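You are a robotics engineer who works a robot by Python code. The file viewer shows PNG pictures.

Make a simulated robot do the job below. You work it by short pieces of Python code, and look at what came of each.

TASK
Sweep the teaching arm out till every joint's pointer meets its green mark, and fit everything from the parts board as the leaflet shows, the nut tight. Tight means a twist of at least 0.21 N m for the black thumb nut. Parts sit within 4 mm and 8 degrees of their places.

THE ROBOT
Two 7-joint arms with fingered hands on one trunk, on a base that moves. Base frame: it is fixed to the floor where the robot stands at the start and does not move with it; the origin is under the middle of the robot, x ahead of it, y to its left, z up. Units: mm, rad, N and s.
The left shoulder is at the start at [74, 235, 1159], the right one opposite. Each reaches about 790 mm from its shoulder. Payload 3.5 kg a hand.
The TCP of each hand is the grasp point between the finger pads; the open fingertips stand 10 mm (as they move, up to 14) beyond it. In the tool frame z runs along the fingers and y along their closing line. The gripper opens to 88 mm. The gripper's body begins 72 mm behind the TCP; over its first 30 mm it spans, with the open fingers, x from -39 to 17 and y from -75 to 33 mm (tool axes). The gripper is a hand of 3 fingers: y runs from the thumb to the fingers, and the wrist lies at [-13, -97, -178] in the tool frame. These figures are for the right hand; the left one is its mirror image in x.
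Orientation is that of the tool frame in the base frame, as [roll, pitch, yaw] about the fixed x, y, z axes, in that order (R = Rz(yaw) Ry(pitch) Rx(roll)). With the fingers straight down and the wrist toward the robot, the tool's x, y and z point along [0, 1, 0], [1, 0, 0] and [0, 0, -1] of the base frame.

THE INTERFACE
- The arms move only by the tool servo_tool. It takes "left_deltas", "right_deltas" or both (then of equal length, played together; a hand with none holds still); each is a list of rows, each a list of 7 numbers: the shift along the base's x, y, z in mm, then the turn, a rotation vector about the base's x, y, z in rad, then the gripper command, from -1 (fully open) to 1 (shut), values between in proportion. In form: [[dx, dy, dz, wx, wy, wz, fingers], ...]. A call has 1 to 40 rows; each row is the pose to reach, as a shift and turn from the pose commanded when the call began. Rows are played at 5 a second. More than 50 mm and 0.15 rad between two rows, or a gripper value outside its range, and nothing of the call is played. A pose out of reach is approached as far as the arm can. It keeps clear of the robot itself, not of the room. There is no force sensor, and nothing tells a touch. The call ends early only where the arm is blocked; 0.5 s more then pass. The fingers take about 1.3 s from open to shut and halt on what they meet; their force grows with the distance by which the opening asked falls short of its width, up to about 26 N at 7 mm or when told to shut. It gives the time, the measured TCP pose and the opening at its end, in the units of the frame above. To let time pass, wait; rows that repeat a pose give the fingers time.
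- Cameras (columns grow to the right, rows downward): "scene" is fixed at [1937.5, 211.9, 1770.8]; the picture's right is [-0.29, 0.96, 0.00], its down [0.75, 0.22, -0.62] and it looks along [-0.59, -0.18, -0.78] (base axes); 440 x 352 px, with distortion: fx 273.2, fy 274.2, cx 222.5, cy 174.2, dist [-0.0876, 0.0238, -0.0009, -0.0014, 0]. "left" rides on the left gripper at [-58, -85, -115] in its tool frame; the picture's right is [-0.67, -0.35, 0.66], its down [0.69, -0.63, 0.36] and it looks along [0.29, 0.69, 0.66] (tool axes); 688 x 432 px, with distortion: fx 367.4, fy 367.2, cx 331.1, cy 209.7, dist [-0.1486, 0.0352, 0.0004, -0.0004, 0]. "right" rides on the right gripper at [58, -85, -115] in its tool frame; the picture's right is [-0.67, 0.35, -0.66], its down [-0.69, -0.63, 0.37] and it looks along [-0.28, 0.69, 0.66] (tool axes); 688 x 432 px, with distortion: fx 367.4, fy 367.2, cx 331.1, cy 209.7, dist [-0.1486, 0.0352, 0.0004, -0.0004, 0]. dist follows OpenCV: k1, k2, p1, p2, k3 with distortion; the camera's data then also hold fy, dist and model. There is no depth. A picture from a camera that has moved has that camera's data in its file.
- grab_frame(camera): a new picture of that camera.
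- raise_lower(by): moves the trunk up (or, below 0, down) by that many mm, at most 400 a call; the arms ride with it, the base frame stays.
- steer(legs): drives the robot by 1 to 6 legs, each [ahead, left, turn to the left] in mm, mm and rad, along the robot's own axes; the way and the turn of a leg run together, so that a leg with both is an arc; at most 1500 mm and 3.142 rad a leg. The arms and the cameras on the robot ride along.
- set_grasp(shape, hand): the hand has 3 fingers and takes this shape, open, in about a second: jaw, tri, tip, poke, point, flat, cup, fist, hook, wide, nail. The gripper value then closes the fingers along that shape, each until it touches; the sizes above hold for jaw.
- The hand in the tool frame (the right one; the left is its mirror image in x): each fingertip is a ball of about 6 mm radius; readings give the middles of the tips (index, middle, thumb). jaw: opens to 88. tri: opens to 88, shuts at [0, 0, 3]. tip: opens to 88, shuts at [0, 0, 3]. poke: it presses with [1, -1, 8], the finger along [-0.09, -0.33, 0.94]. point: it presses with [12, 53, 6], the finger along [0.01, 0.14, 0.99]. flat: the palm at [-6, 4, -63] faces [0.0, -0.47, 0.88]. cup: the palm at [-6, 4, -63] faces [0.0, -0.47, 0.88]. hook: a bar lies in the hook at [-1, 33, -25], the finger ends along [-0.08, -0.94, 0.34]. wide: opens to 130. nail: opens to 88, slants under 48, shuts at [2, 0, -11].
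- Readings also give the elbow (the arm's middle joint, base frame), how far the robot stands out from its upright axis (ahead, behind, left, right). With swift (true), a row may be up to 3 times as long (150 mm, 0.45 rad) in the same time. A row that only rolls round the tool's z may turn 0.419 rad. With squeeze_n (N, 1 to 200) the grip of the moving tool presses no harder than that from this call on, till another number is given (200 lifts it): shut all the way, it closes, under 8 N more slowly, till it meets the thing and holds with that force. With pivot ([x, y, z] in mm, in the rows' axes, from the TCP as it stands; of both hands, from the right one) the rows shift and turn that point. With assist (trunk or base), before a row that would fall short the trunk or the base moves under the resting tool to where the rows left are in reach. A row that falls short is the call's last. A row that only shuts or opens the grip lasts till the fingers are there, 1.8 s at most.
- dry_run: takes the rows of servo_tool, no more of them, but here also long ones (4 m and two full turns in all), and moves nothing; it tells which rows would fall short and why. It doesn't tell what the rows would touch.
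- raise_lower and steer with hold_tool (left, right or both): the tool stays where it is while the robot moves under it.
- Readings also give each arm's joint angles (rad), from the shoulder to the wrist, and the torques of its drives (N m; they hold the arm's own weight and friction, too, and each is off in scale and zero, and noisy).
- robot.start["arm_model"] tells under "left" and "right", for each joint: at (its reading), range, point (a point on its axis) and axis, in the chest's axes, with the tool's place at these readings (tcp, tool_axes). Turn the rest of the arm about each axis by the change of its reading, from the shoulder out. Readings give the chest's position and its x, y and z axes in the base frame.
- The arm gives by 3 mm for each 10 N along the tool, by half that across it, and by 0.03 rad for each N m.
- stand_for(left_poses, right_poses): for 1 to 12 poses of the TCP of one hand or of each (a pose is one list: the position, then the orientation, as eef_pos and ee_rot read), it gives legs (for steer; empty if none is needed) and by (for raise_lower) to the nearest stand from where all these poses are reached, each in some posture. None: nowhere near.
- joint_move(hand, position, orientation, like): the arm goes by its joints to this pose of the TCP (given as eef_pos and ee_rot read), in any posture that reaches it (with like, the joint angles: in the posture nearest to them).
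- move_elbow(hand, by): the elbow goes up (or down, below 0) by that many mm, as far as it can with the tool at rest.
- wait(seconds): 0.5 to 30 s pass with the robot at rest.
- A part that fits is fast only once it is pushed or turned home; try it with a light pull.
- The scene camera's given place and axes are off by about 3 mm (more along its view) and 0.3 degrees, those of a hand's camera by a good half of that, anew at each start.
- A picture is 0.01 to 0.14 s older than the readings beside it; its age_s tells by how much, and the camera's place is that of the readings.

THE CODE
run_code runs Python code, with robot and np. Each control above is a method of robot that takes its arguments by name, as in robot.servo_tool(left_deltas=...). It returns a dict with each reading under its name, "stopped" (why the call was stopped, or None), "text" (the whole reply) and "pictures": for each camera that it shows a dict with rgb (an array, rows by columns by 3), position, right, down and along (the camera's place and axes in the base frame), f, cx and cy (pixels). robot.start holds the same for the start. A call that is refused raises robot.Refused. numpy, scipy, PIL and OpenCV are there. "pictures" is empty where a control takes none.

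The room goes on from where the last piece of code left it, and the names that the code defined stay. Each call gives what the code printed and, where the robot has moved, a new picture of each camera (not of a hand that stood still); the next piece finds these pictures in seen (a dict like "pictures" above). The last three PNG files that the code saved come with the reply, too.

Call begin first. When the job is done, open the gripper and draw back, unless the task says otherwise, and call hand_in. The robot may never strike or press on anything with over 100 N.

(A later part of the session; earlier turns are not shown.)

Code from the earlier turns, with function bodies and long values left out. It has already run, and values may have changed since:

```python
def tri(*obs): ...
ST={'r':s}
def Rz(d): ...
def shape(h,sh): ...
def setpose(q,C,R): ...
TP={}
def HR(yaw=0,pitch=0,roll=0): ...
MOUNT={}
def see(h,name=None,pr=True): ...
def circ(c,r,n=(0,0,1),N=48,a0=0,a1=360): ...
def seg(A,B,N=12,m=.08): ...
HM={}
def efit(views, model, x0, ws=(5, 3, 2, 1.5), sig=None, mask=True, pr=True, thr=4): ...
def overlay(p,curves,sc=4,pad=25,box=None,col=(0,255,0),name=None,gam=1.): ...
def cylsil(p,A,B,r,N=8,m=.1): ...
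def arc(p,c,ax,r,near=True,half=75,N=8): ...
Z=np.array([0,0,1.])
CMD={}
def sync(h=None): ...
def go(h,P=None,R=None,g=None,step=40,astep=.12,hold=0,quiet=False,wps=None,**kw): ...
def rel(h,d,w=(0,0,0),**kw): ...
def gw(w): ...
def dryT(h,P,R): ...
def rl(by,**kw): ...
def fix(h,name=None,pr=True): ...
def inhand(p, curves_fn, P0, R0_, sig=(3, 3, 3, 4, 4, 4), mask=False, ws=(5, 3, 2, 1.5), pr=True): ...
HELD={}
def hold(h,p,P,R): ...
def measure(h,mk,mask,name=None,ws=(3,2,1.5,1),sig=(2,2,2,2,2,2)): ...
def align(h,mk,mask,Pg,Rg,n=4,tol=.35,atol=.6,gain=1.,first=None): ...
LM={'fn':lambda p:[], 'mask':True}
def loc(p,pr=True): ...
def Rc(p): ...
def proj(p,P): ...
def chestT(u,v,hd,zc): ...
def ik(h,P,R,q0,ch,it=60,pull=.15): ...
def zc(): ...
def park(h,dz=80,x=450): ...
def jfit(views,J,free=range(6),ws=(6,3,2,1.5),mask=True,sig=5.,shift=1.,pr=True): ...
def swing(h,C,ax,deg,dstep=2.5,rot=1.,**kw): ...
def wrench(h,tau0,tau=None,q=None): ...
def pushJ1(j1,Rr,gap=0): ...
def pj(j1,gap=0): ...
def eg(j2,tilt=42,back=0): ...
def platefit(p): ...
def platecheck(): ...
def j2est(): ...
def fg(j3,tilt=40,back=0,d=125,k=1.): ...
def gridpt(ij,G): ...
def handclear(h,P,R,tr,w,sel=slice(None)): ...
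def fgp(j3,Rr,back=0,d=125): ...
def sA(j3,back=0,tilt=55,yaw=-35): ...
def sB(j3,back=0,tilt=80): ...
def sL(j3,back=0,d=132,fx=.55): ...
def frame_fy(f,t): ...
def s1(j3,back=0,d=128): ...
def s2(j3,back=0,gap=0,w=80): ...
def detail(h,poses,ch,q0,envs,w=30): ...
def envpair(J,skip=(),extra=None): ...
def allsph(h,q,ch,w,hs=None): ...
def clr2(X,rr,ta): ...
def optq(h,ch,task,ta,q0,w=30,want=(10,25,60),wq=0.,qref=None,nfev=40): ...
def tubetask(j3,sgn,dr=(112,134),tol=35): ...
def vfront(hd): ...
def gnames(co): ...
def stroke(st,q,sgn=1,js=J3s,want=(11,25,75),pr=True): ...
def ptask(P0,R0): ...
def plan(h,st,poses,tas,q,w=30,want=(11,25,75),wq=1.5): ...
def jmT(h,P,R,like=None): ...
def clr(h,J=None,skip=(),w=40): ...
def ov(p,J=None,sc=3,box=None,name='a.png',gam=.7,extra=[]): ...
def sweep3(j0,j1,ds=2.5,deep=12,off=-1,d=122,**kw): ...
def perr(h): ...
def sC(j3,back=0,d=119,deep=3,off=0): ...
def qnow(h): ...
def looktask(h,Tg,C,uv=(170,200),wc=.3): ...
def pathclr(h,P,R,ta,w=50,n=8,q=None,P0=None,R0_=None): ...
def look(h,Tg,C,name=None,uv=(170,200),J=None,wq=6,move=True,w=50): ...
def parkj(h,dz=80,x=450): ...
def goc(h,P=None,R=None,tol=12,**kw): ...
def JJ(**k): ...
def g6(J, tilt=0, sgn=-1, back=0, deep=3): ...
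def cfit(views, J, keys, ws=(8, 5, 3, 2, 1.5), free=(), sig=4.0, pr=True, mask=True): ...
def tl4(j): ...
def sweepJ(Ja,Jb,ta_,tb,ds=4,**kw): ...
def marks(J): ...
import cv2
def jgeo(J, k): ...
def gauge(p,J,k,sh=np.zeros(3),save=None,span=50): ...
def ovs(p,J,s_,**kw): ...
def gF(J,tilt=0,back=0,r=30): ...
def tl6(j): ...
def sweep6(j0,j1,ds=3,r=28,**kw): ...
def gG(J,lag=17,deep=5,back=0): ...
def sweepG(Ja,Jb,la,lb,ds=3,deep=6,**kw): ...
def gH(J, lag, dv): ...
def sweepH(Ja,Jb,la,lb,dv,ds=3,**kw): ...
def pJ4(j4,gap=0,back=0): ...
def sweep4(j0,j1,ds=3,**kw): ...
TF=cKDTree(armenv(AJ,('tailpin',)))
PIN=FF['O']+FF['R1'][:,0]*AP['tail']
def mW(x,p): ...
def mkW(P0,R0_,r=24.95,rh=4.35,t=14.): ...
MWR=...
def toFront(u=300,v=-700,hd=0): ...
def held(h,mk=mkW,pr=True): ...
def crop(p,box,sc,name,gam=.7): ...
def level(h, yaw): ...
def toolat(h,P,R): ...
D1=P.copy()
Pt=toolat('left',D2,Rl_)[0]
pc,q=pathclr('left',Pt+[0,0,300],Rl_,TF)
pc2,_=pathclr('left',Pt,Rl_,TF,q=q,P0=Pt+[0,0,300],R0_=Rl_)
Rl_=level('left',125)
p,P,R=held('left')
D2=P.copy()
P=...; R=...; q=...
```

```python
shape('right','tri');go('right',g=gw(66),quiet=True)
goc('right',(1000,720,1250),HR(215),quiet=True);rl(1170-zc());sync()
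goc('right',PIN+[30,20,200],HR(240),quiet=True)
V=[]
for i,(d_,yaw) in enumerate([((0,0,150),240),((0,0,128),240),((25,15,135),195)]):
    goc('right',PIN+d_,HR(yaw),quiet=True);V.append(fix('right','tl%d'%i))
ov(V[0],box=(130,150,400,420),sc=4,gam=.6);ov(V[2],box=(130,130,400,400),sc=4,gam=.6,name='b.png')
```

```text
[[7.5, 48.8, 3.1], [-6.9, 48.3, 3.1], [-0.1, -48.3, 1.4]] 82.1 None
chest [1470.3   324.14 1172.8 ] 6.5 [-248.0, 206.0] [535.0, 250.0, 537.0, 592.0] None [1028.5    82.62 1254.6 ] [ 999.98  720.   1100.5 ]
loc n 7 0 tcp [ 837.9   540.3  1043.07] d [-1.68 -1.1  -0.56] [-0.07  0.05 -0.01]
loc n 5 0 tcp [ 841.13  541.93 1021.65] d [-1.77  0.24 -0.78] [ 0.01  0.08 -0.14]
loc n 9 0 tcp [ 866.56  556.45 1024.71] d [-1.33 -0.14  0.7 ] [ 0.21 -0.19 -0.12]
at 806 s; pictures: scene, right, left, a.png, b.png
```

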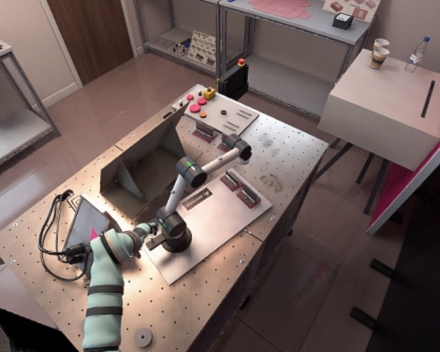

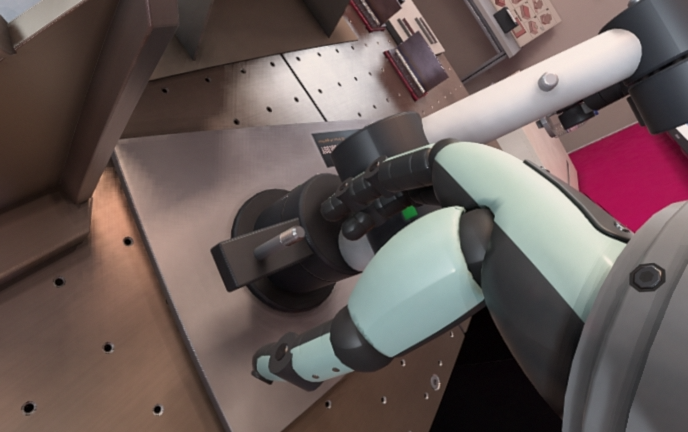

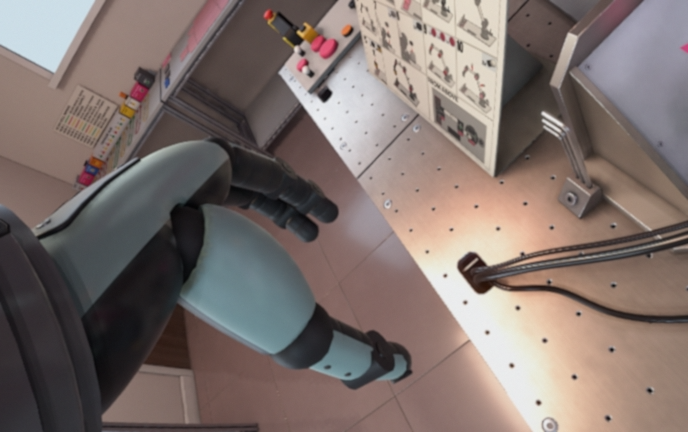

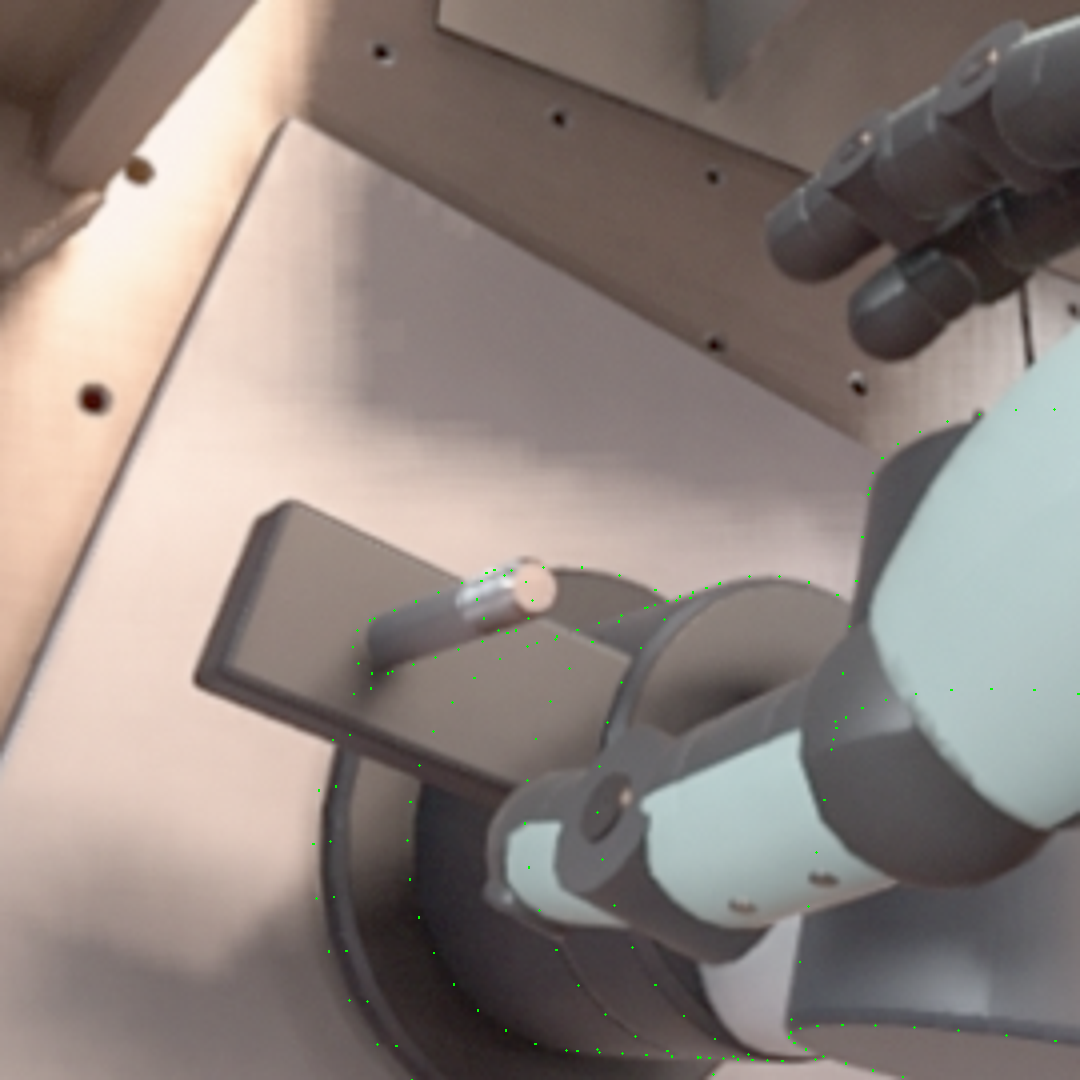

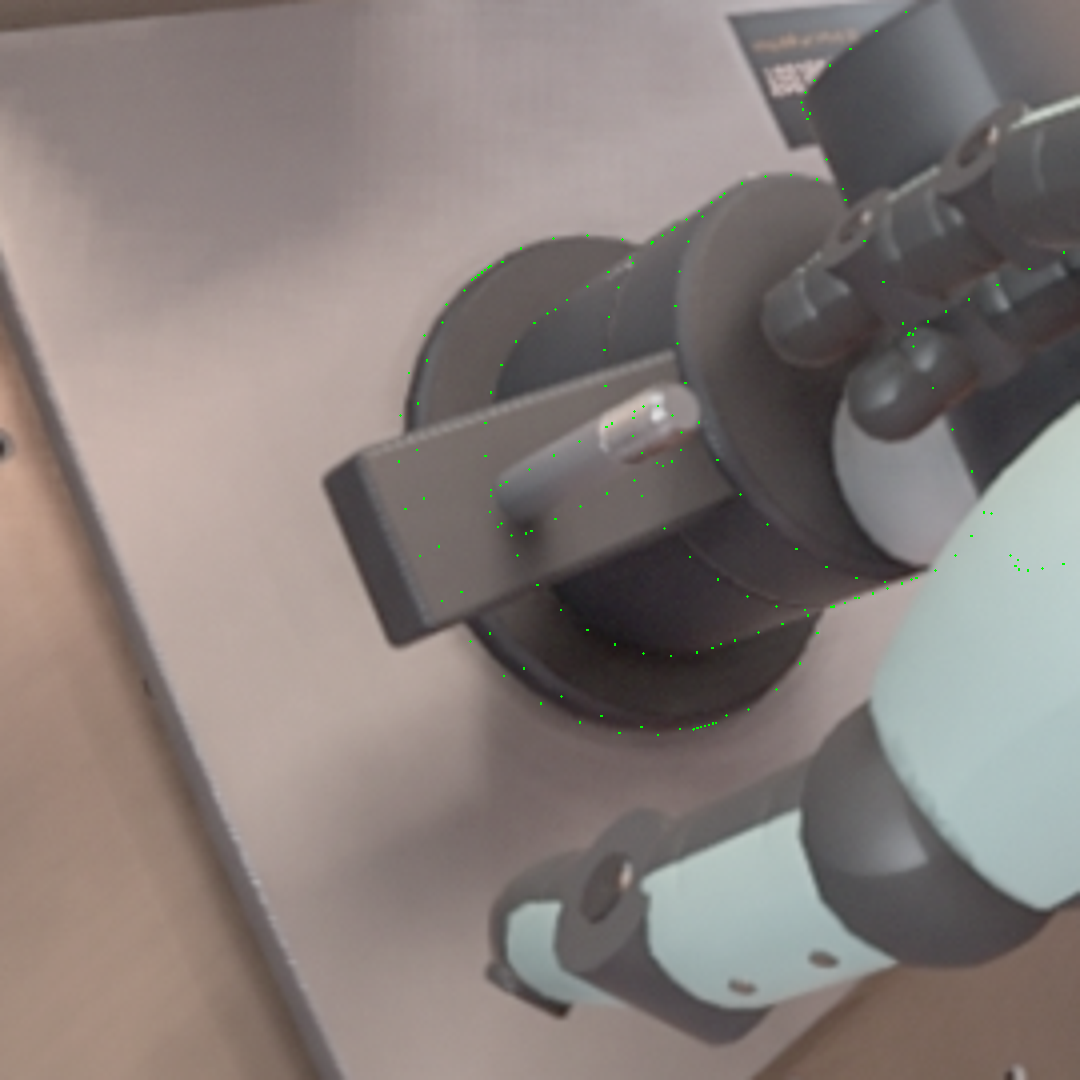

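```python
t_=tri((V[0],(262.8,296.6)),(V[2],(299.1,231.6)));b_=tri((V[0],(226.6,310.8)),(V[2],(260.1,253.8)));c1=tri((V[0],(203.3,275.1)),(V[2],(219.6,243.6)));c2_=tri((V[0],(185.1,315.8)),(V[2],(237.1,285.8)))
print(t_,b_,c1,c2_)
def mtail(x,p,top=True,z0=None):
    # u,v,ztop,r,zbar,ang,halfw,end,thick
    R=Rz(x[5]);O=np.array([x[0],x[1],x[4]]);G_=lambda a_,b_,c_=0:O+R@np.array([a_,b_,c_])
    o=[seg(G_(-30,-x[6]),G_(x[7],-x[6]),14),seg(G_(x[7],-x[6],-x[8]),G_(x[7],x[6],-x[8]),10),seg(G_(x[7],-x[6]),G_(x[7],x[6]),10)]
    side=(p['position']-O)@R[:,1]>x[6]
    o.append(seg(G_(-30,x[6],-x[8] if side else 0),G_(x[7],x[6],-x[8] if side else 0),14))
    o+=cylsil(p,O+Z*(2 if z0 is None else z0-x[4]),[x[0],x[1],x[2]-2],x[3],14)
    if top: o.append(circ(x[:3],x[3]-.6,N=14))
    return o
xT=efit(V,mtail,[*t_[0],4.1,c1[0][2],-13.7,14,19,12],sig=[2,2,2,.5,2,2,2,3,3],ws=(6,4,2.5,1.5,1))
overlay(V[1],mtail(xT,V[1]),7,name='a.png',gam=.6,pad=12);overlay(V[2],mtail(xT,V[2]),7,name='b.png',gam=.6,pad=12)
```

```text
(array([838.62, 539.68, 999.43]), array([0.23, 0.23])) (array([839.34, 540.43, 960.94]), array([0.48, 0.48])) (array([855.25, 521.78, 958.24]), array([0.21, 0.21])) (array([863.09, 546.32, 959.85]), array([0.29, 0.29]))
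fit [837.64 539.26 997.79   3.74 958.55 -14.7   13.09  21.47  16.45] n 230 med 0.19 in 0.87
at 806 s; pictures: a.png, b.png
```

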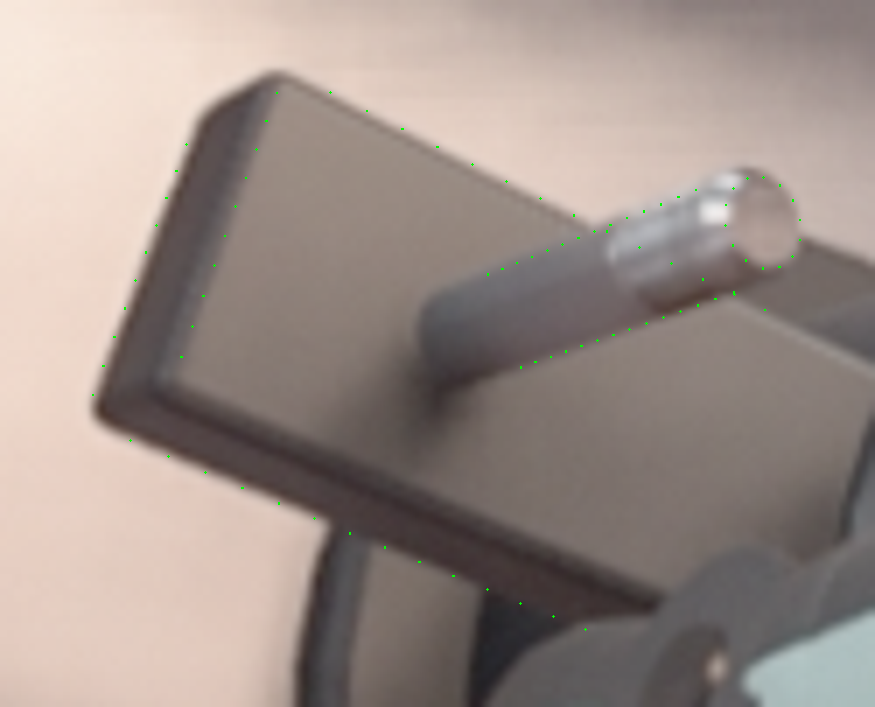

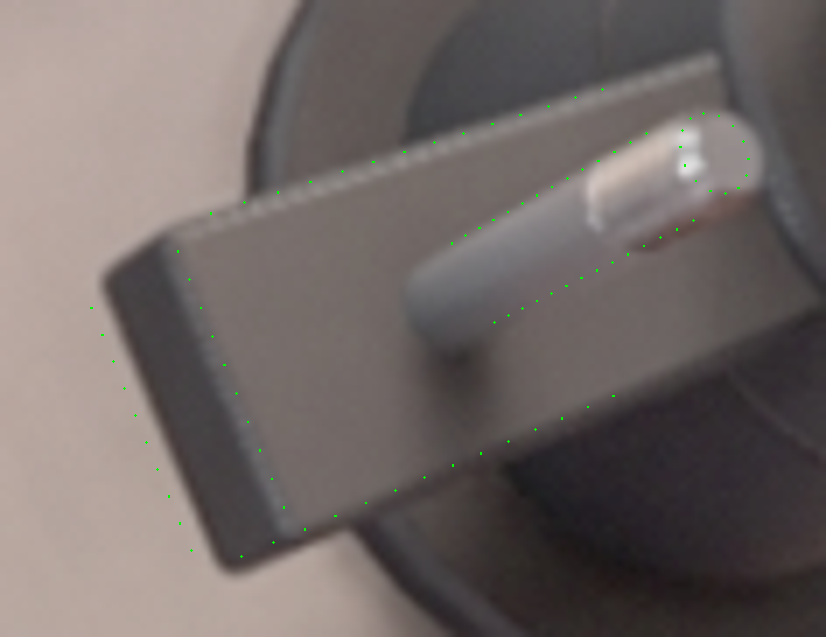

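```python
for i,(d_,yaw) in enumerate([((30,35,175),150),((10,20,160),210),((5,10,140),272)]):
    pc,_=pathclr('right',PIN+d_,HR(yaw),TF,w=66);print(pc)
    if pc[1:5].min()>12 and pc[0]<3: goc('right',PIN+d_,HR(yaw),quiet=True);V.append(fix('right','tl%d'%(i+3)))
def mtail(x,p,top=True,z0=None,z1=None):
    R=Rz(x[5]);O=np.array([x[0],x[1],x[4]]);G_=lambda a_,b_,c_=0:O+R@np.array([a_,b_,c_]);c=R.T@(p['position']-O);hw,en,th,bv=x[6],x[7],x[8],.4
    o=[]
    for sg in(1,-1): zz=-th+bv if c[1]*sg>hw else -bv;o.append(seg(G_(-25,sg*hw,zz),G_(en,sg*hw,zz),14))
    zz=-th+bv if c[0]>en else -bv;o.append(seg(G_(en,-hw,zz),G_(en,hw,zz),12))
    o+=cylsil(p,O+Z*(1 if z0 is None else z0-x[4]),[x[0],x[1],x[2]-13 if z1 is None else z1],x[3],14)
    if top: o+=cylsil(p,[x[0],x[1],x[2]-11],[x[0],x[1],x[2]-1],x[9],6)+[arc(p,[x[0],x[1],x[2]-.4],Z,x[9]-.3,False,70,8)]
    return o
xT=np.array([838.6,539.7,999,3.8,959.5,-14,13,20,12,4.]);sgT=[2,2,2,.5,2,2,2,3,3,.4]
def bundle(V,model,x,sig,n=3,mask=True):
    for it in range(n):
        x=efit(V,model,x,sig=sig,ws=(5,3,2,1.5) if it==0 else (2,1.5,1),mask=mask)
        LM['fn']=lambda p:model(x,p)
        for p in V:
            if 'raw' not in p: p['raw']=(p['position'].copy(),Rc(p).copy())
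            setpose(p,*p['raw']);loc(p,it==n-1)
    return x
xT=bundle(V,mtail,xT,sgT)
overlay(V[1],mtail(xT,V[1]),7,name='a.png',gam=.6,pad=12);overlay(V[3],mtail(xT,V[3]),8,name='b.png',gam=.6,pad=12)
```

```text
[  0.    71.15 132.44  21.55  69.05   0.87]
loc n 13 0 tcp [ 870.6   575.   1066.74] d [-1.64 -0.81  0.9 ] [ 0.17 -0.22  0.03]
[  0.    77.01 137.96  19.47  75.16   0.9 ]
loc n 11 0 tcp [ 849.81  560.86 1052.35] d [-2.22 -0.97  0.8 ] [ 0.16 -0.08 -0.09]
[  0.    40.32 161.03  20.08  61.04   0.41]
loc n 7 0 tcp [ 846.01  550.28 1031.23] d [-2.58 -0.82  0.42] [ 0.06 -0.06 -0.17]
fit [838.81 539.62 999.75   3.95 958.77 -14.58  13.95  21.95  11.48   3.94] n 497 med 0.21 in 0.88
fit [838.78 539.61 999.71   3.94 958.81 -14.65  13.94  21.95  11.53   3.93] n 489 med 0.16 in 0.90
fit [838.75 539.6  999.72   3.94 958.83 -14.65  13.93  21.95  11.56   3.92] n 488 med 0.15 in 0.91
loc n 7 83 tcp [ 837.81  540.21 1043.16] d [-0.09 -0.1   0.1 ] [ 0.03 -0.03  0.01]
loc n 5 83 tcp [ 841.06  541.79 1021.88] d [-0.07 -0.14  0.23] [ 0.07 -0.03 -0.01]
loc n 9 60 tcp [ 866.48  556.47 1024.76] d [-0.08  0.02  0.06] [-0.01 -0.04 -0.01]
loc n 13 84 tcp [ 870.58  574.91 1066.77] d [-0.02 -0.1   0.02] [ 0.02 -0.01 -0.  ]
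loc n 10 81 tcp [ 849.77  560.88 1052.35] d [-0.04  0.01 -0.  ] [-0.   -0.02 -0.  ]
loc n 6 86 tcp [ 845.87  550.27 1031.2 ] d [-0.14 -0.01 -0.03] [ 0.01 -0.04 -0.01]
at 813 s; pictures: scene, right, a.png, b.png
```

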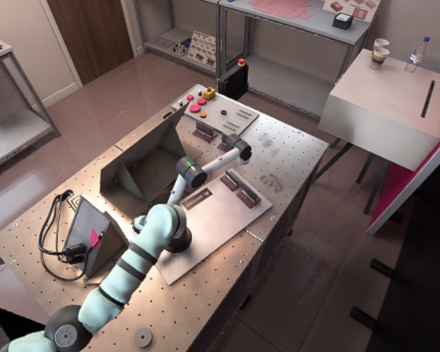

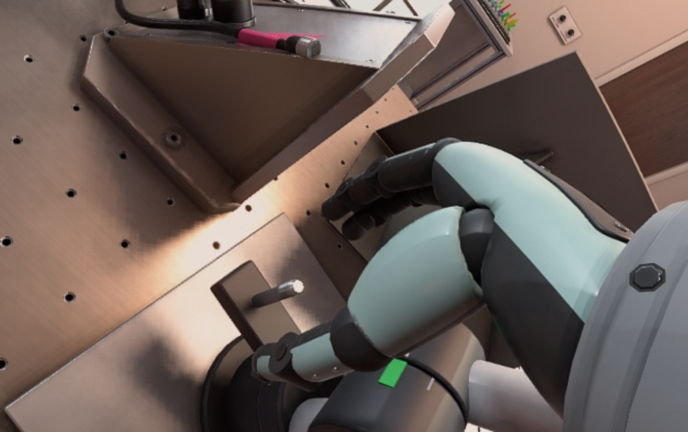

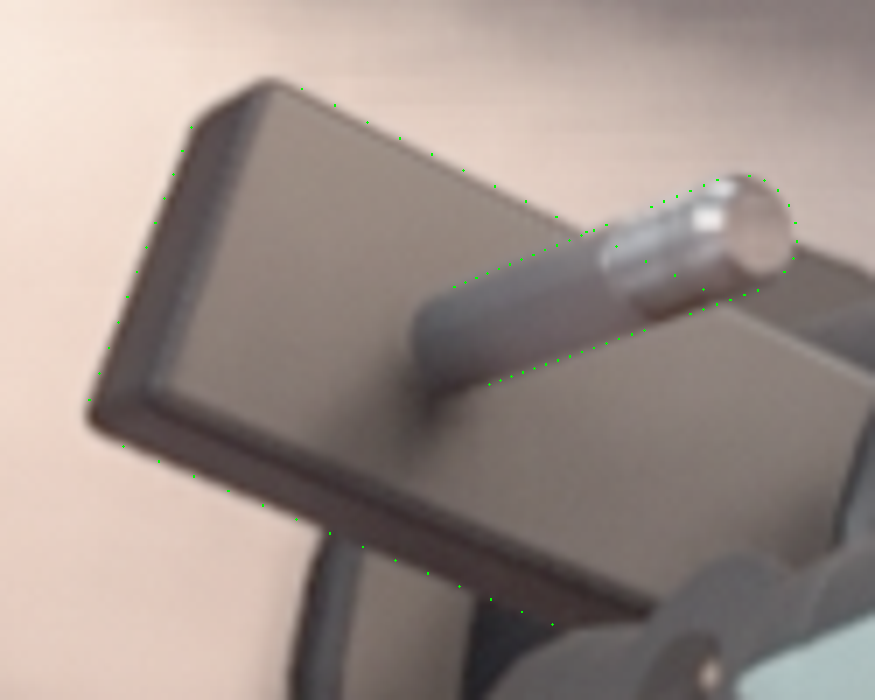

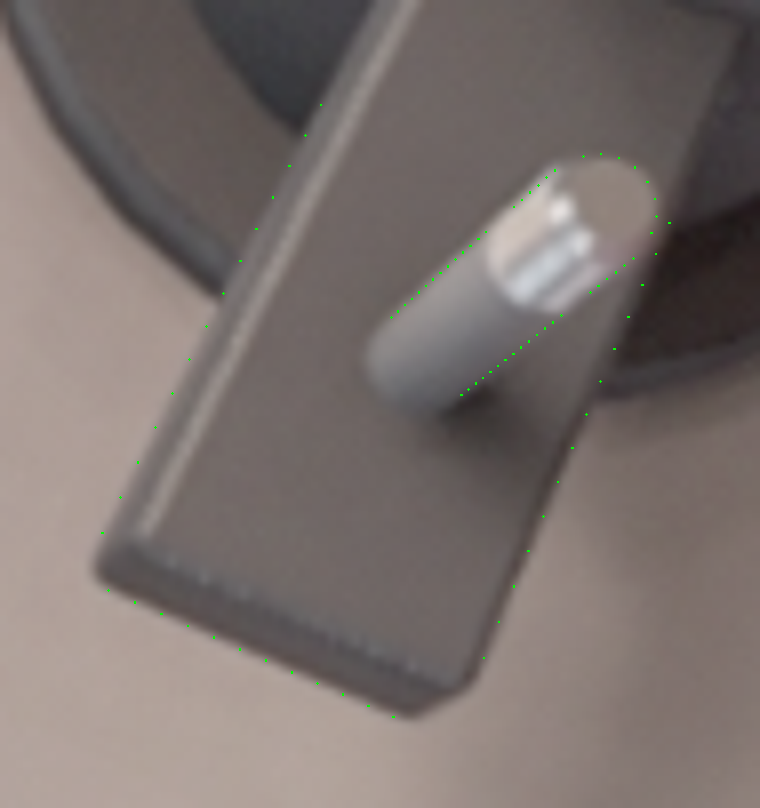

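```python
def pickW(D,yaw,h='right',zt=880.):
    LM['fn']=lambda p:[];R=HR(yaw);D=np.array([D[0],D[1],zt+14])
    goc(h,D+[0,0,170],R,g=gw(66),quiet=True);goc(h,D+[0,0,45],quiet=True);p=fix(h)
    x=efit([p],mW,[*D,24.95,4.35,14],sig=[4,4,.3,.05,.1,.1],ws=(10,6,3,2,1.5))
    Pg=np.r_[x[:2],zt+10.7]-R[:,0]*.3
    goc(h,Pg+[0,0,14],R,step=15,quiet=True);p=fix(h);goc(h,Pg,R,step=7,hold=1,quiet=True);p=see(h);print(R.T@(p['ttrue'][0]-Pg))
    go(h,g=1,squeeze_n=12);print(ST['r'][h+'_fingertips']);rel(h,(0,0,20),step=8,quiet=True)
    p=see(h);P,R=inhand(p,mkW(0,0),x[:3]+[0,0,20],np.eye(3),sig=(3,3,3,4,4,.01),mask=MWR,ws=(7,4,2.5,1.5,1));hold(h,p,P,R);print(P,R[:,2],HELD[h][0])
    overlay(p,mkW(0,0)(P,R,p),4,box=(220,190,420,390),name='a.png',gam=.6)
goc('right',PIN+[60,60,200],HR(235),quiet=True)
pickW(D1,210)
```

```text
loc n 13 0 tcp [1051.46  694.1   940.19] d [-0.51 -0.37 -0.21] [ 0.36  0.05 -0.03]
fit [1051.58  691.34  894.18   24.98    4.4    13.99] n 64 med 0.09 in 0.92
loc n 8 0 tcp [1051.8   690.1   903.31] d [-1.56 -0.88  0.17] [ 0.22  0.08 -0.11]
loc n 6 0 tcp [1051.27  692.13  890.48] d [-0.47 -0.77 -0.28] [ 0.16 -0.04 -0.15]
[-0.54 -0.12  0.22]
r t 822.4 [1053.23  692.08  890.2 ] err [ 1.8   0.47 -0.5 ] [-0.1  0.1  0.1] w 41.0 q [ 0.46  1.69 -0.76  2.02  1.61 -0.55  0.18]
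[[7.0, 24.9, 3.5], [-7.5, 26.5, 2.8], [-0.4, -27.9, 2.7]]
loc n 12 0 tcp [1051.63  690.59  910.65] d [-1.12 -1.04  0.35] [ 0.27  0.02 -0.09]
fit [ 2.13 -0.37  0.33 -0.3  -0.14 -0.  ] n 50 med 0.13 in 0.98
[1053.71  690.98  914.51] [-0.    0.01  1.  ] [ 0.68 -1.99 -3.86]
at 823 s; pictures: scene, right, a.png
```

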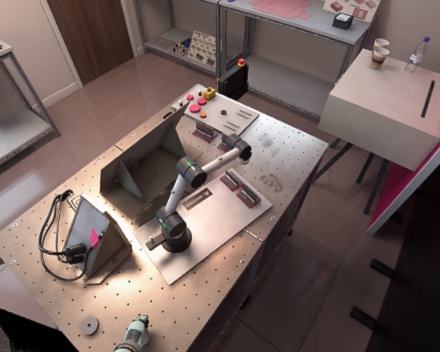

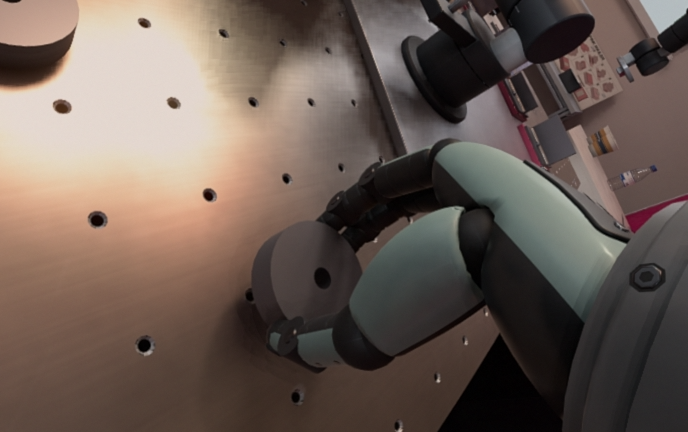

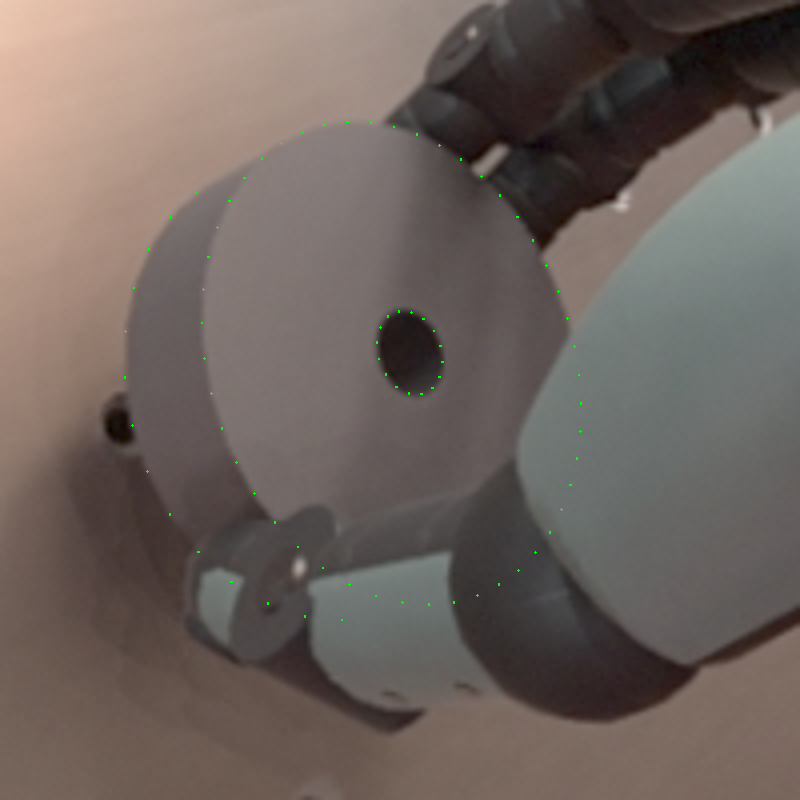

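```python
def hullmask(h,pts_tool,base,grow=4):
    t,Rm=MOUNT[h];q=dict(TP['tl0'] if h=='right' else TP['w3']);setpose(q,t,Rm);uv=np.atleast_2d(proj(q,pts_tool)).astype(np.int32)
    m=np.zeros((432,688),np.uint8);cv2.fillConvexPoly(m,cv2.convexHull(uv),1);return cv2.dilate(m,np.ones((2*grow+1,)*2,np.uint8))|base
def heldcyl(h,r,z0,z1):
    t,Ro=HELD[h];return np.vstack([t+circ([0,0,z],r,N=24)[0]@Ro.T for z in(z0,z1)])
PT=xT[:3].copy()
def overpin(dz,yaw=240):
    return toolat('right',PT+[0,0,14+dz],level('right',yaw))
P,R=overpin(60);goc('right',(1030,680,1100),R,quiet=True);goc('right',P,R,quiet=True)
LM['fn']=lambda p:mtail(xT,p);LM['mask']=hullmask('right',heldcyl('right',25,0,-14),HM['right'])
p=fix('right');goc('right',*overpin(8),step=15,hold=1)
p,P,R=align('right',mkW,MWR,PT+[0,0,14+3],HELD['right'][1] if False else level('right',240)@HELD['right'][1],n=4,tol=.3,atol=.8)
overlay(p,p['curves']+mtail(xT,p),5,box=(170,200,380,390),name='a.png',gam=.6)
```

```text
loc n 5 81 tcp [ 835.4   538.67 1069.93] d [-3.04  0.01  0.53] [ 0.13  0.02 -0.11]
r t 828.1 [ 840.59  537.52 1018.1 ] err [ 3.46 -0.72  0.24] [0.1 0.3 0.1] w 40.6 q [ 1.31  0.87 -0.79  1.09  2.09 -1.49 -0.24]
loc n 5 30 tcp [ 837.97  537.05 1017.95] d [-2.35 -0.72  1.3 ] [ 0.    0.09 -0.03]
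fit [-0.16 -0.   -0.32  0.07 -0.34 -0.  ] n 49 med 0.15 in 1.00
obj [ 839.44  538.4  1021.49] [ 0.19 -0.28 30.12] in hand [ 0.54 -1.91 -3.54]
 off [ 0.69 -1.2   4.77] [ 0.31 -0.15 -0.01]
loc n 6 28 tcp [ 837.07  538.19 1013.78] d [-3.93 -1.39  0.57] [-0.1   0.14 -0.11]
fit [ 0.02  0.02  0.    0.07  0.01 -0.  ] n 50 med 0.13 in 1.00
obj [ 838.58  539.57 1017.31] [ 0.2   0.16 30.07] in hand [ 0.55 -1.94 -3.55]
 off [-0.17 -0.03  0.59] [ 0.09  0.23 -0.05]
loc n 5 28 tcp [ 837.58  538.64 1012.95] d [-2.06  0.02  0.28] [-0.01  0.05 -0.2 ]
fit [ 0.03  0.01  0.05 -0.14 -0.04  0.  ] n 49 med 0.13 in 0.98
obj [ 839.1   540.06 1016.52] [-0.49  0.03 30.1 ] in hand [ 0.57 -1.96 -3.59]
 off [ 0.35  0.46 -0.2 ] [-0.44 -0.22 -0.03]
loc n 5 27 tcp [ 837.32  538.49 1013.58] d [-1.81 -0.2   0.55] [ 0.04  0.01 -0.11]
fit [-0.04 -0.02 -0.05 -0.01  0.04  0.  ] n 49 med 0.13 in 1.00
obj [ 838.81  539.87 1017.1 ] [-0.07  0.11 30.11] in hand [ 0.55 -1.93 -3.55]
 off [0.06 0.27 0.39] [-0.12  0.06 -0.02]
loc n 5 27 tcp [ 837.02  538.36 1013.1 ] d [-1.78 -0.11  0.59] [ 0.03  0.03 -0.13]
fit [ 0.   -0.    0.    0.02 -0.02 -0.  ] n 49 med 0.14 in 1.00
obj [ 838.52  539.74 1016.63] [-0.06  0.09 30.09] in hand [ 0.55 -1.92 -3.55]
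 off [-0.24  0.14 -0.09] [-0.1   0.05 -0.04]
at 831 s; pictures: scene, right, a.png
```

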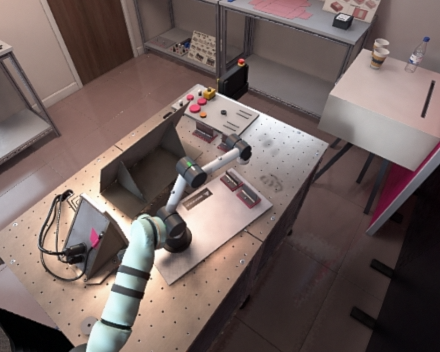

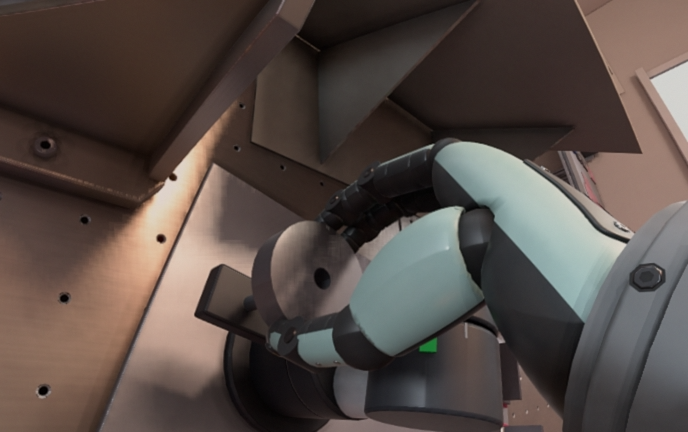

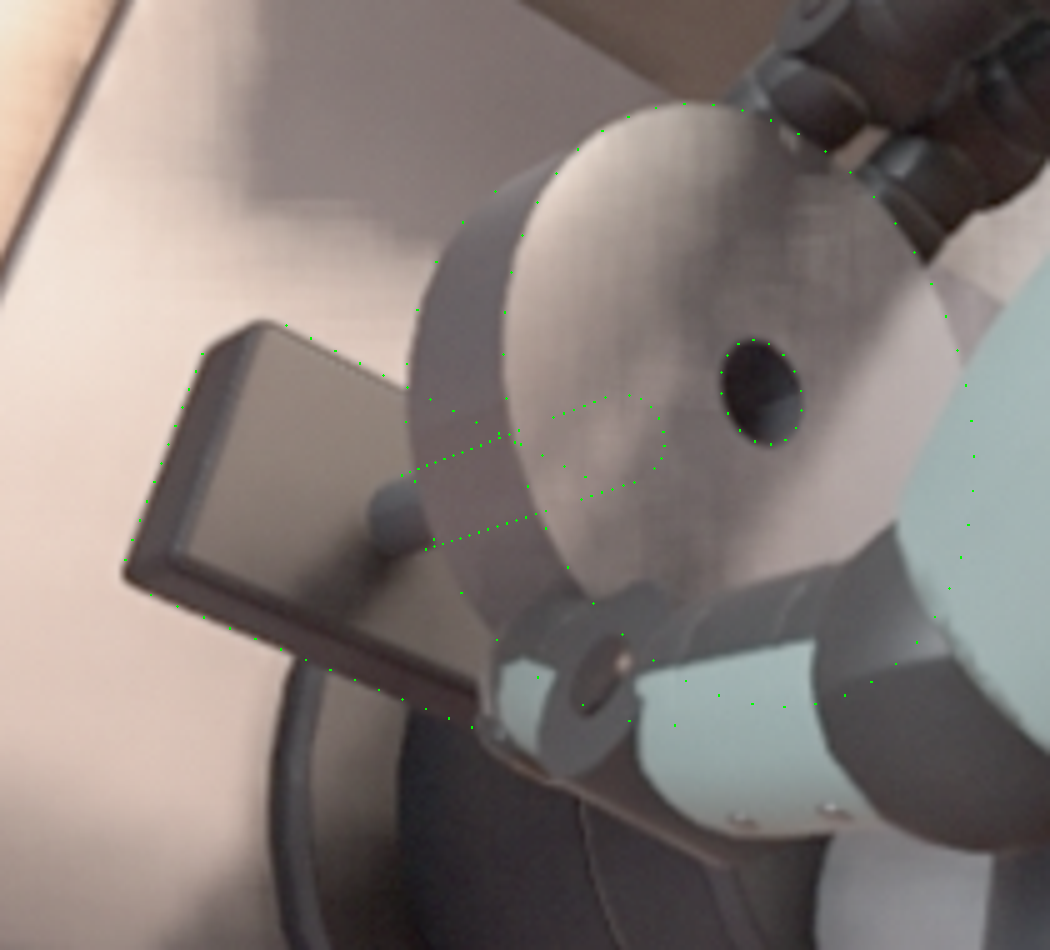

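```python
rel('right',(.15,-.1,-7),step=2,hold=1);p,P,R=measure('right',mkW,MWR);print(P-PT-[0,0,14])
overlay(p,p['curves']+mtail(xT,p),5,box=(170,200,380,390),name='a.png',gam=.6)
```

```text
r t 831.7 [ 838.99  538.95 1004.4 ] err [ 2.63  0.3  -0.9 ] [-0.1  0.3  0. ] w 40.6 q [ 1.28  0.86 -0.79  1.08  2.08 -1.46 -0.26]
loc n 5 27 tcp [ 837.34  538.23 1005.43] d [-1.46 -1.29 -0.29] [-0.09  0.05 -0.1 ]
fit [ 0.01  0.03  0.03  0.03  0.02 -0.  ] n 48 med 0.14 in 1.00
obj [ 838.85  539.63 1009.  ] [ 0.05  0.01 30.07] in hand [ 0.55 -1.95 -3.58]
[ 0.09  0.02 -4.72]
at 832 s; pictures: scene, right, a.png
```

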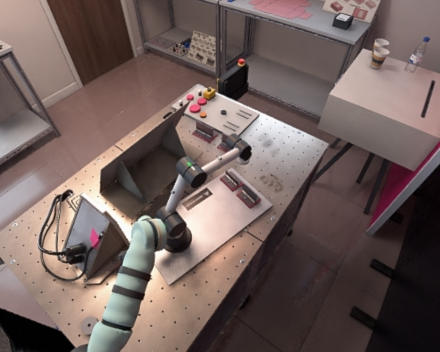

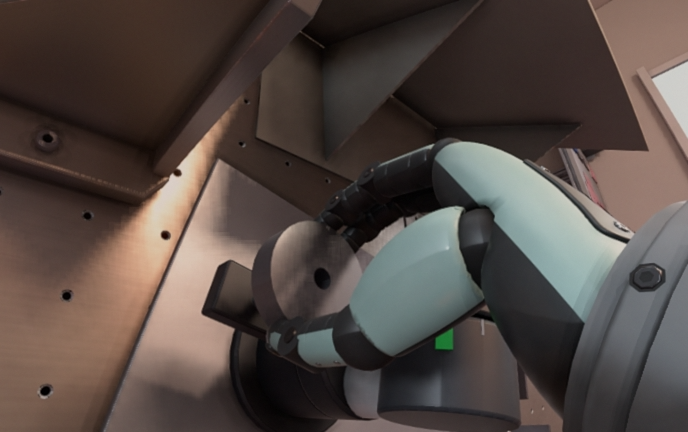

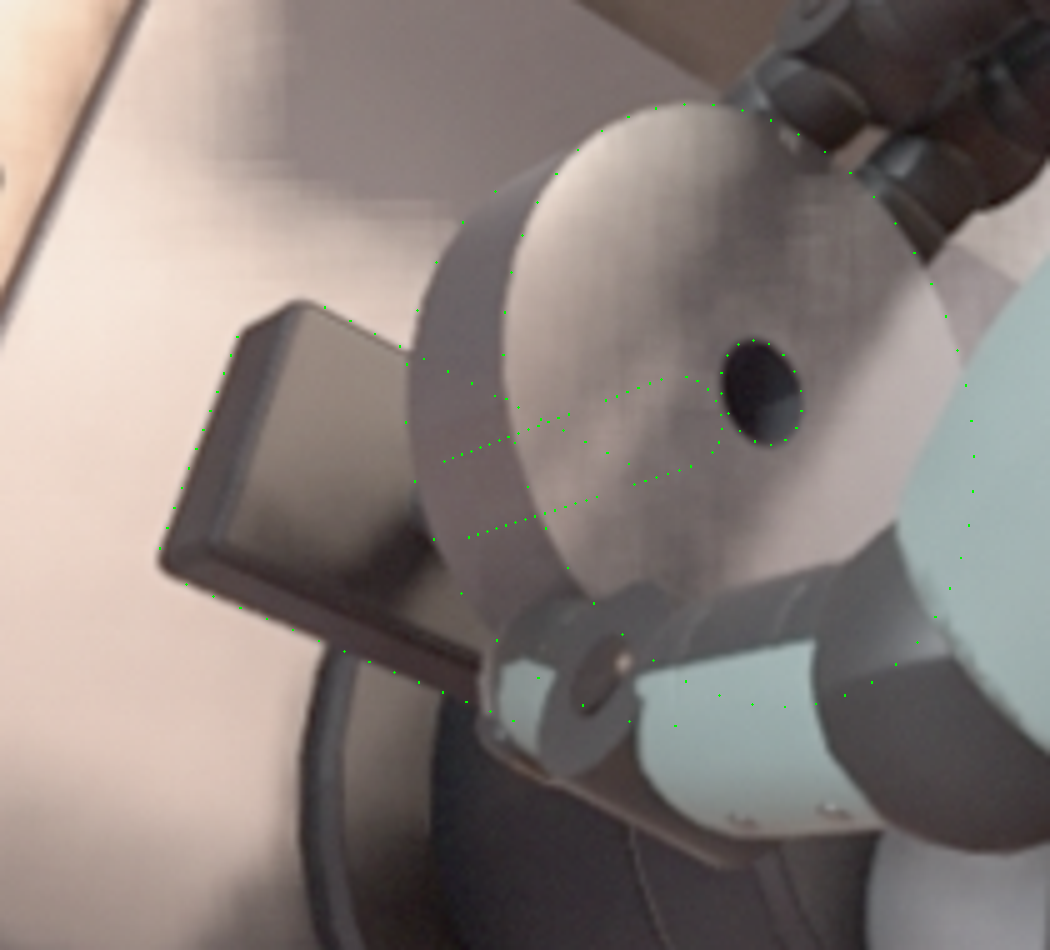

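```python
rel('right',(0,0,-22),step=4,hold=1);p,P,R=measure('right',mkW,MWR);clr('right',skip=('tailpin',))
rel('right',(0,0,-(P[2]-973.0)),step=3,hold=1);p,P,R=measure('right',mkW,MWR)
overlay(p,p['curves']+mtail(xT,p),5,box=(170,200,380,390),name='a.png',gam=.6)
```

```text
r t 833.4 [838.19 539.08 981.8 ] err [ 1.83  0.43 -1.5 ] [ 0.1  0.  -0.1] w 40.2 q [ 1.25  0.84 -0.79  1.06  2.05 -1.43 -0.3 ]
loc n 5 17 tcp [836.45 537.82 982.6 ] d [-2.48 -0.68 -0.39] [ 0.02 -0.02 -0.1 ]
fit [ 1.17  0.66  1.15  0.36 -0.49 -0.  ] n 44 med 0.14 in 0.84
obj [839.12 539.87 987.32] [ 0.12 -0.89 30.04] in hand [ 1.21 -3.11 -4.74]
{'fing': (15, 'arm'), 'hand': (21, 'arm'), 'fore': (98, 'arm'), 'upper': (184, 'table')}
r t 834.8 [839.02 538.86 969.9 ] err [2.67 0.21 0.92] [ 0.   0.1 -0.1] w 39.7 q [ 1.23  0.83 -0.78  1.06  2.04 -1.41 -0.32]
loc n 5 13 tcp [837.46 538.1  970.53] d [-1.57 -0.69  0.71] [ 0.    0.02 -0.14]
fit [-1.05  0.1  -0.37 -0.43  0.5  -0.  ] n 42 med 0.14 in 0.90
obj [839.07 540.25 974.88] [-0.05 -0.23 30.05] in hand [ 0.26 -2.67 -4.36]
at 835 s; pictures: scene, right, a.png
```

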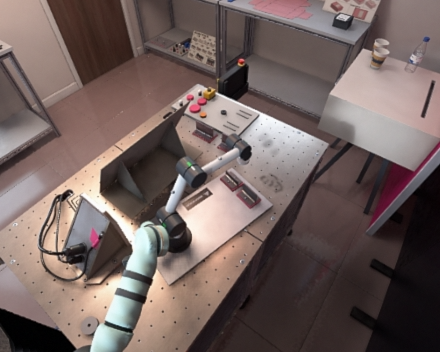

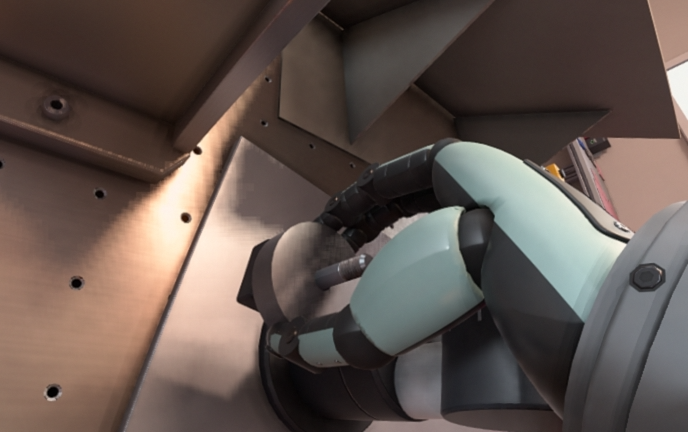

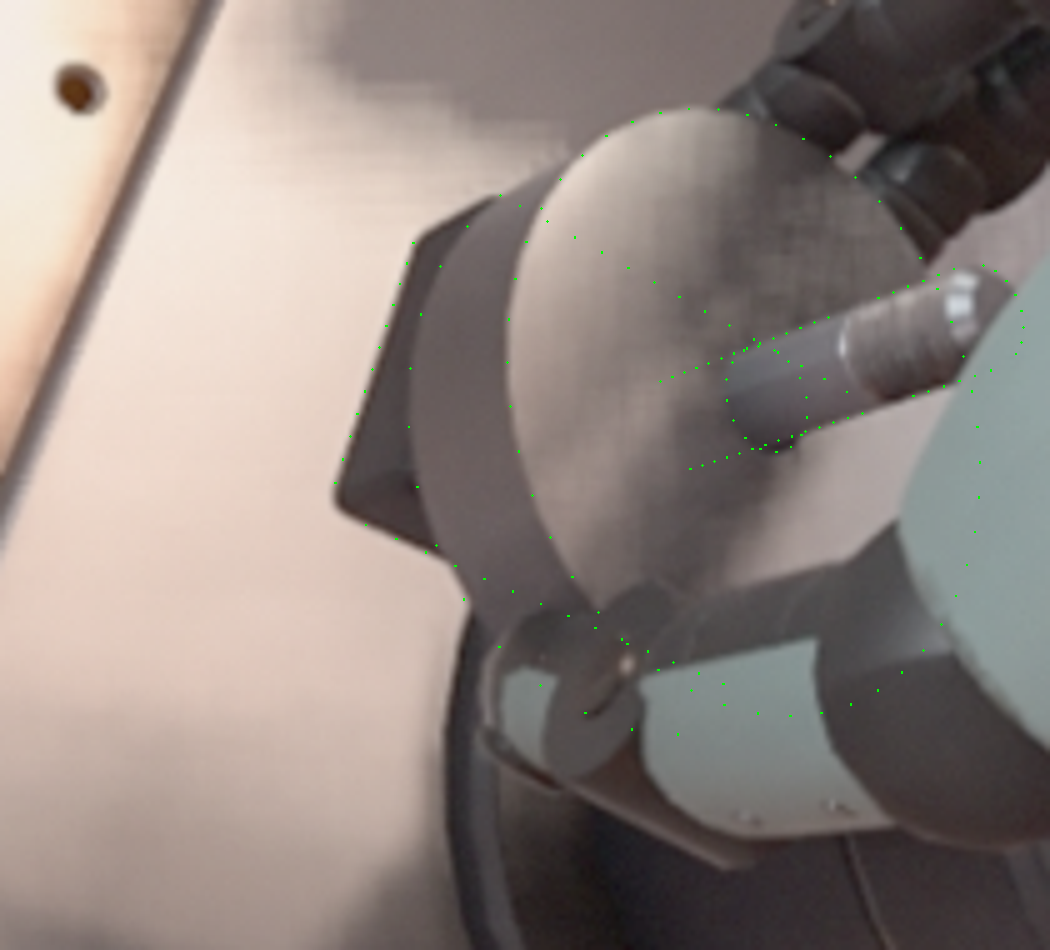

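```python
rel('right',(0,0,-1.5),step=2,hold=1,quiet=True);go('right',g=gw(62),quiet=True);go('right',g=gw(62),hold=2,quiet=True)
sync('right');goc('right',CMD['right'][0]+[0,0,55],step=12,quiet=True)
LM['fn']=lambda p:[];LM['mask']=True
p=see('right','w5');x=efit([p],mW,[*PT[:2],973.5,24.95,4.35,14],sig=[.3,.3,2,.05,.1,.1]);overlay(p,mW(x,p),5,name='b.png',gam=.6)
goc('right',PIN+[70,70,210],HR(225),quiet=True)
pc,q=pathclr('right',D2+[0,0,170],HR(215),TF,w=66);pc2,_=pathclr('right',D2,HR(215),TF,w=66,q=q,P0=D2+[0,0,170],R0_=HR(215));print(pc,pc2,dryT('right',D2+[0,0,100],HR(215)))
```

```text
loc n 6 0 tcp [ 837.16  537.45 1022.98] d [-2.34 -1.41  0.13] [-0.09  0.14 -0.06]
fit [838.83 540.08 974.12  24.99   4.48  13.93] n 68 med 0.10 in 0.94
[ 27.29  76.57 230.31 112.86 162.01   0.02] [ 36.32  -7.74 130.1  196.54 222.93   0.02] right hand would fall short: row 7 (row 7: joint 4 at its end (1 is at the shoulder); short by 11.0 mm and 0.0 rad; another posture of the arm reaches the last pose; with assist the robot looks for a place from which the rows are in reach)
at 840 s; pictures: scene, right, b.png
```

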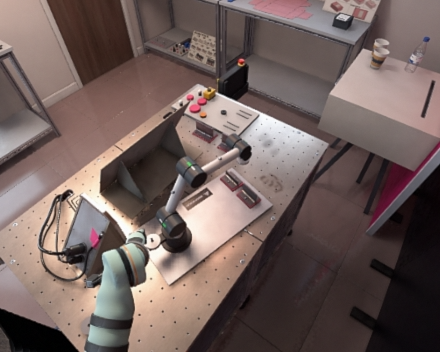

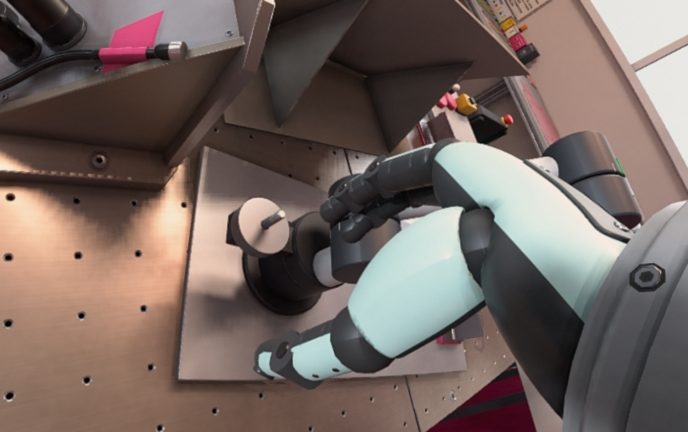

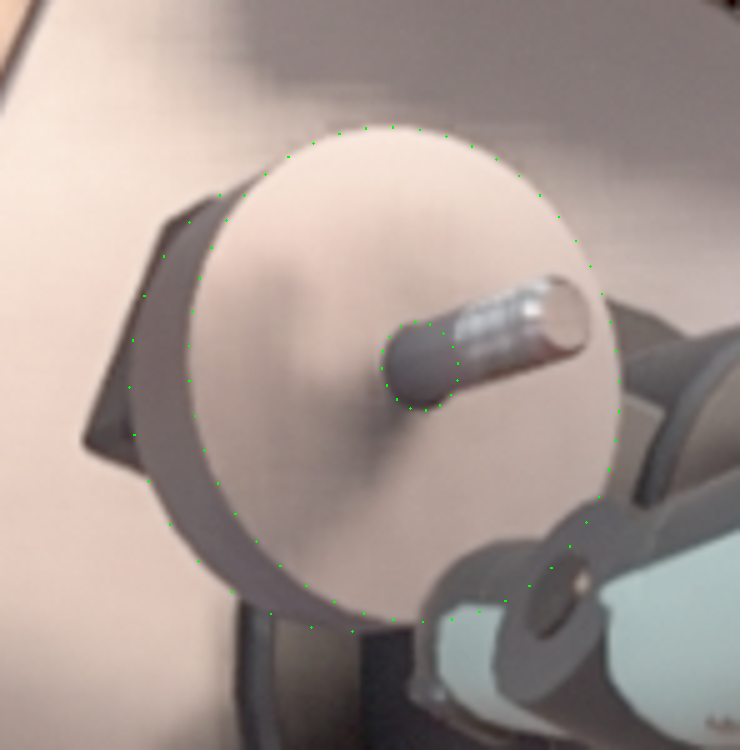

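```python
rl(1290-zc());sync()
pc,q=pathclr('right',D2+[0,0,170],HR(215),TF,w=66);pc2,_=pathclr('right',D2,HR(215),TF,w=66,q=q,P0=D2+[0,0,170],R0_=HR(215));print(pc,pc2,dryT('right',D2+[0,0,170],HR(215)))
assert pc[0]<3 and pc2[0]<3
pickW(D2,215)
goc('right',(1100,560,1020),step=30,quiet=True);goc('right',(980,590,1230),HR(230),quiet=True);rl(1170-zc());sync()
```

```text
chest [1495.79  323.63 1292.1 ] 1.4 [-366.0, 88.0] [619.0, 250.0, 532.0, 524.0] None [1028.52   81.99 1371.3 ] [ 910.83  610.65 1217.7 ]
[  0.    67.63 227.61 181.89 212.57   0.06] [  0.    -7.73 130.1  214.52 228.42   0.08] every row is in reach
loc n 12 0 tcp [1123.98  543.66  941.53] d [-1.62 -0.65  0.91] [ 0.19  0.04 -0.03]
fit [1128.55  543.95  894.09   24.97    4.41   13.96] n 67 med 0.08 in 0.94
loc n 6 0 tcp [1130.51  543.58  906.13] d [-1.2  -2.25 -0.41] [ 0.14  0.04 -0.02]
loc n 4 0 tcp [1128.99  543.9   889.79] d [-2.1  -0.07  0.5 ] [ 0.03  0.03 -0.16]
[ 0.59 -0.34  0.91]
r t 849.7 [1130.38  544.55  889.  ] err [ 2.    0.36 -1.7 ] [ 0.   0.2 -0.2] w 41.6 q [ 0.27  1.13 -0.87  2.13  0.79 -0.87  0.75]
[[7.4, 26.2, 4.1], [-6.9, 27.3, 2.4], [0.3, -28.1, 1.9]]
loc n 6 0 tcp [1130.2   544.49  909.64] d [-0.65 -0.66  0.46] [ 0.2   0.07 -0.11]
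fit [ 1.62  0.52 -0.78 -0.92 -1.11  0.  ] n 52 med 0.13 in 0.96
[1130.17  544.47  913.31] [-0.02  0.02  1.  ] [-0.02  0.04 -3.68]
chest [1467.83  323.32 1170.9 ] 6.8 [-246.0, 209.0] [541.0, 250.0, 538.0, 570.0] None [1028.72   82.6  1252.4 ] [ 982.09  591.38 1108.7 ]
at 856 s; pictures: scene, right, a.png
```

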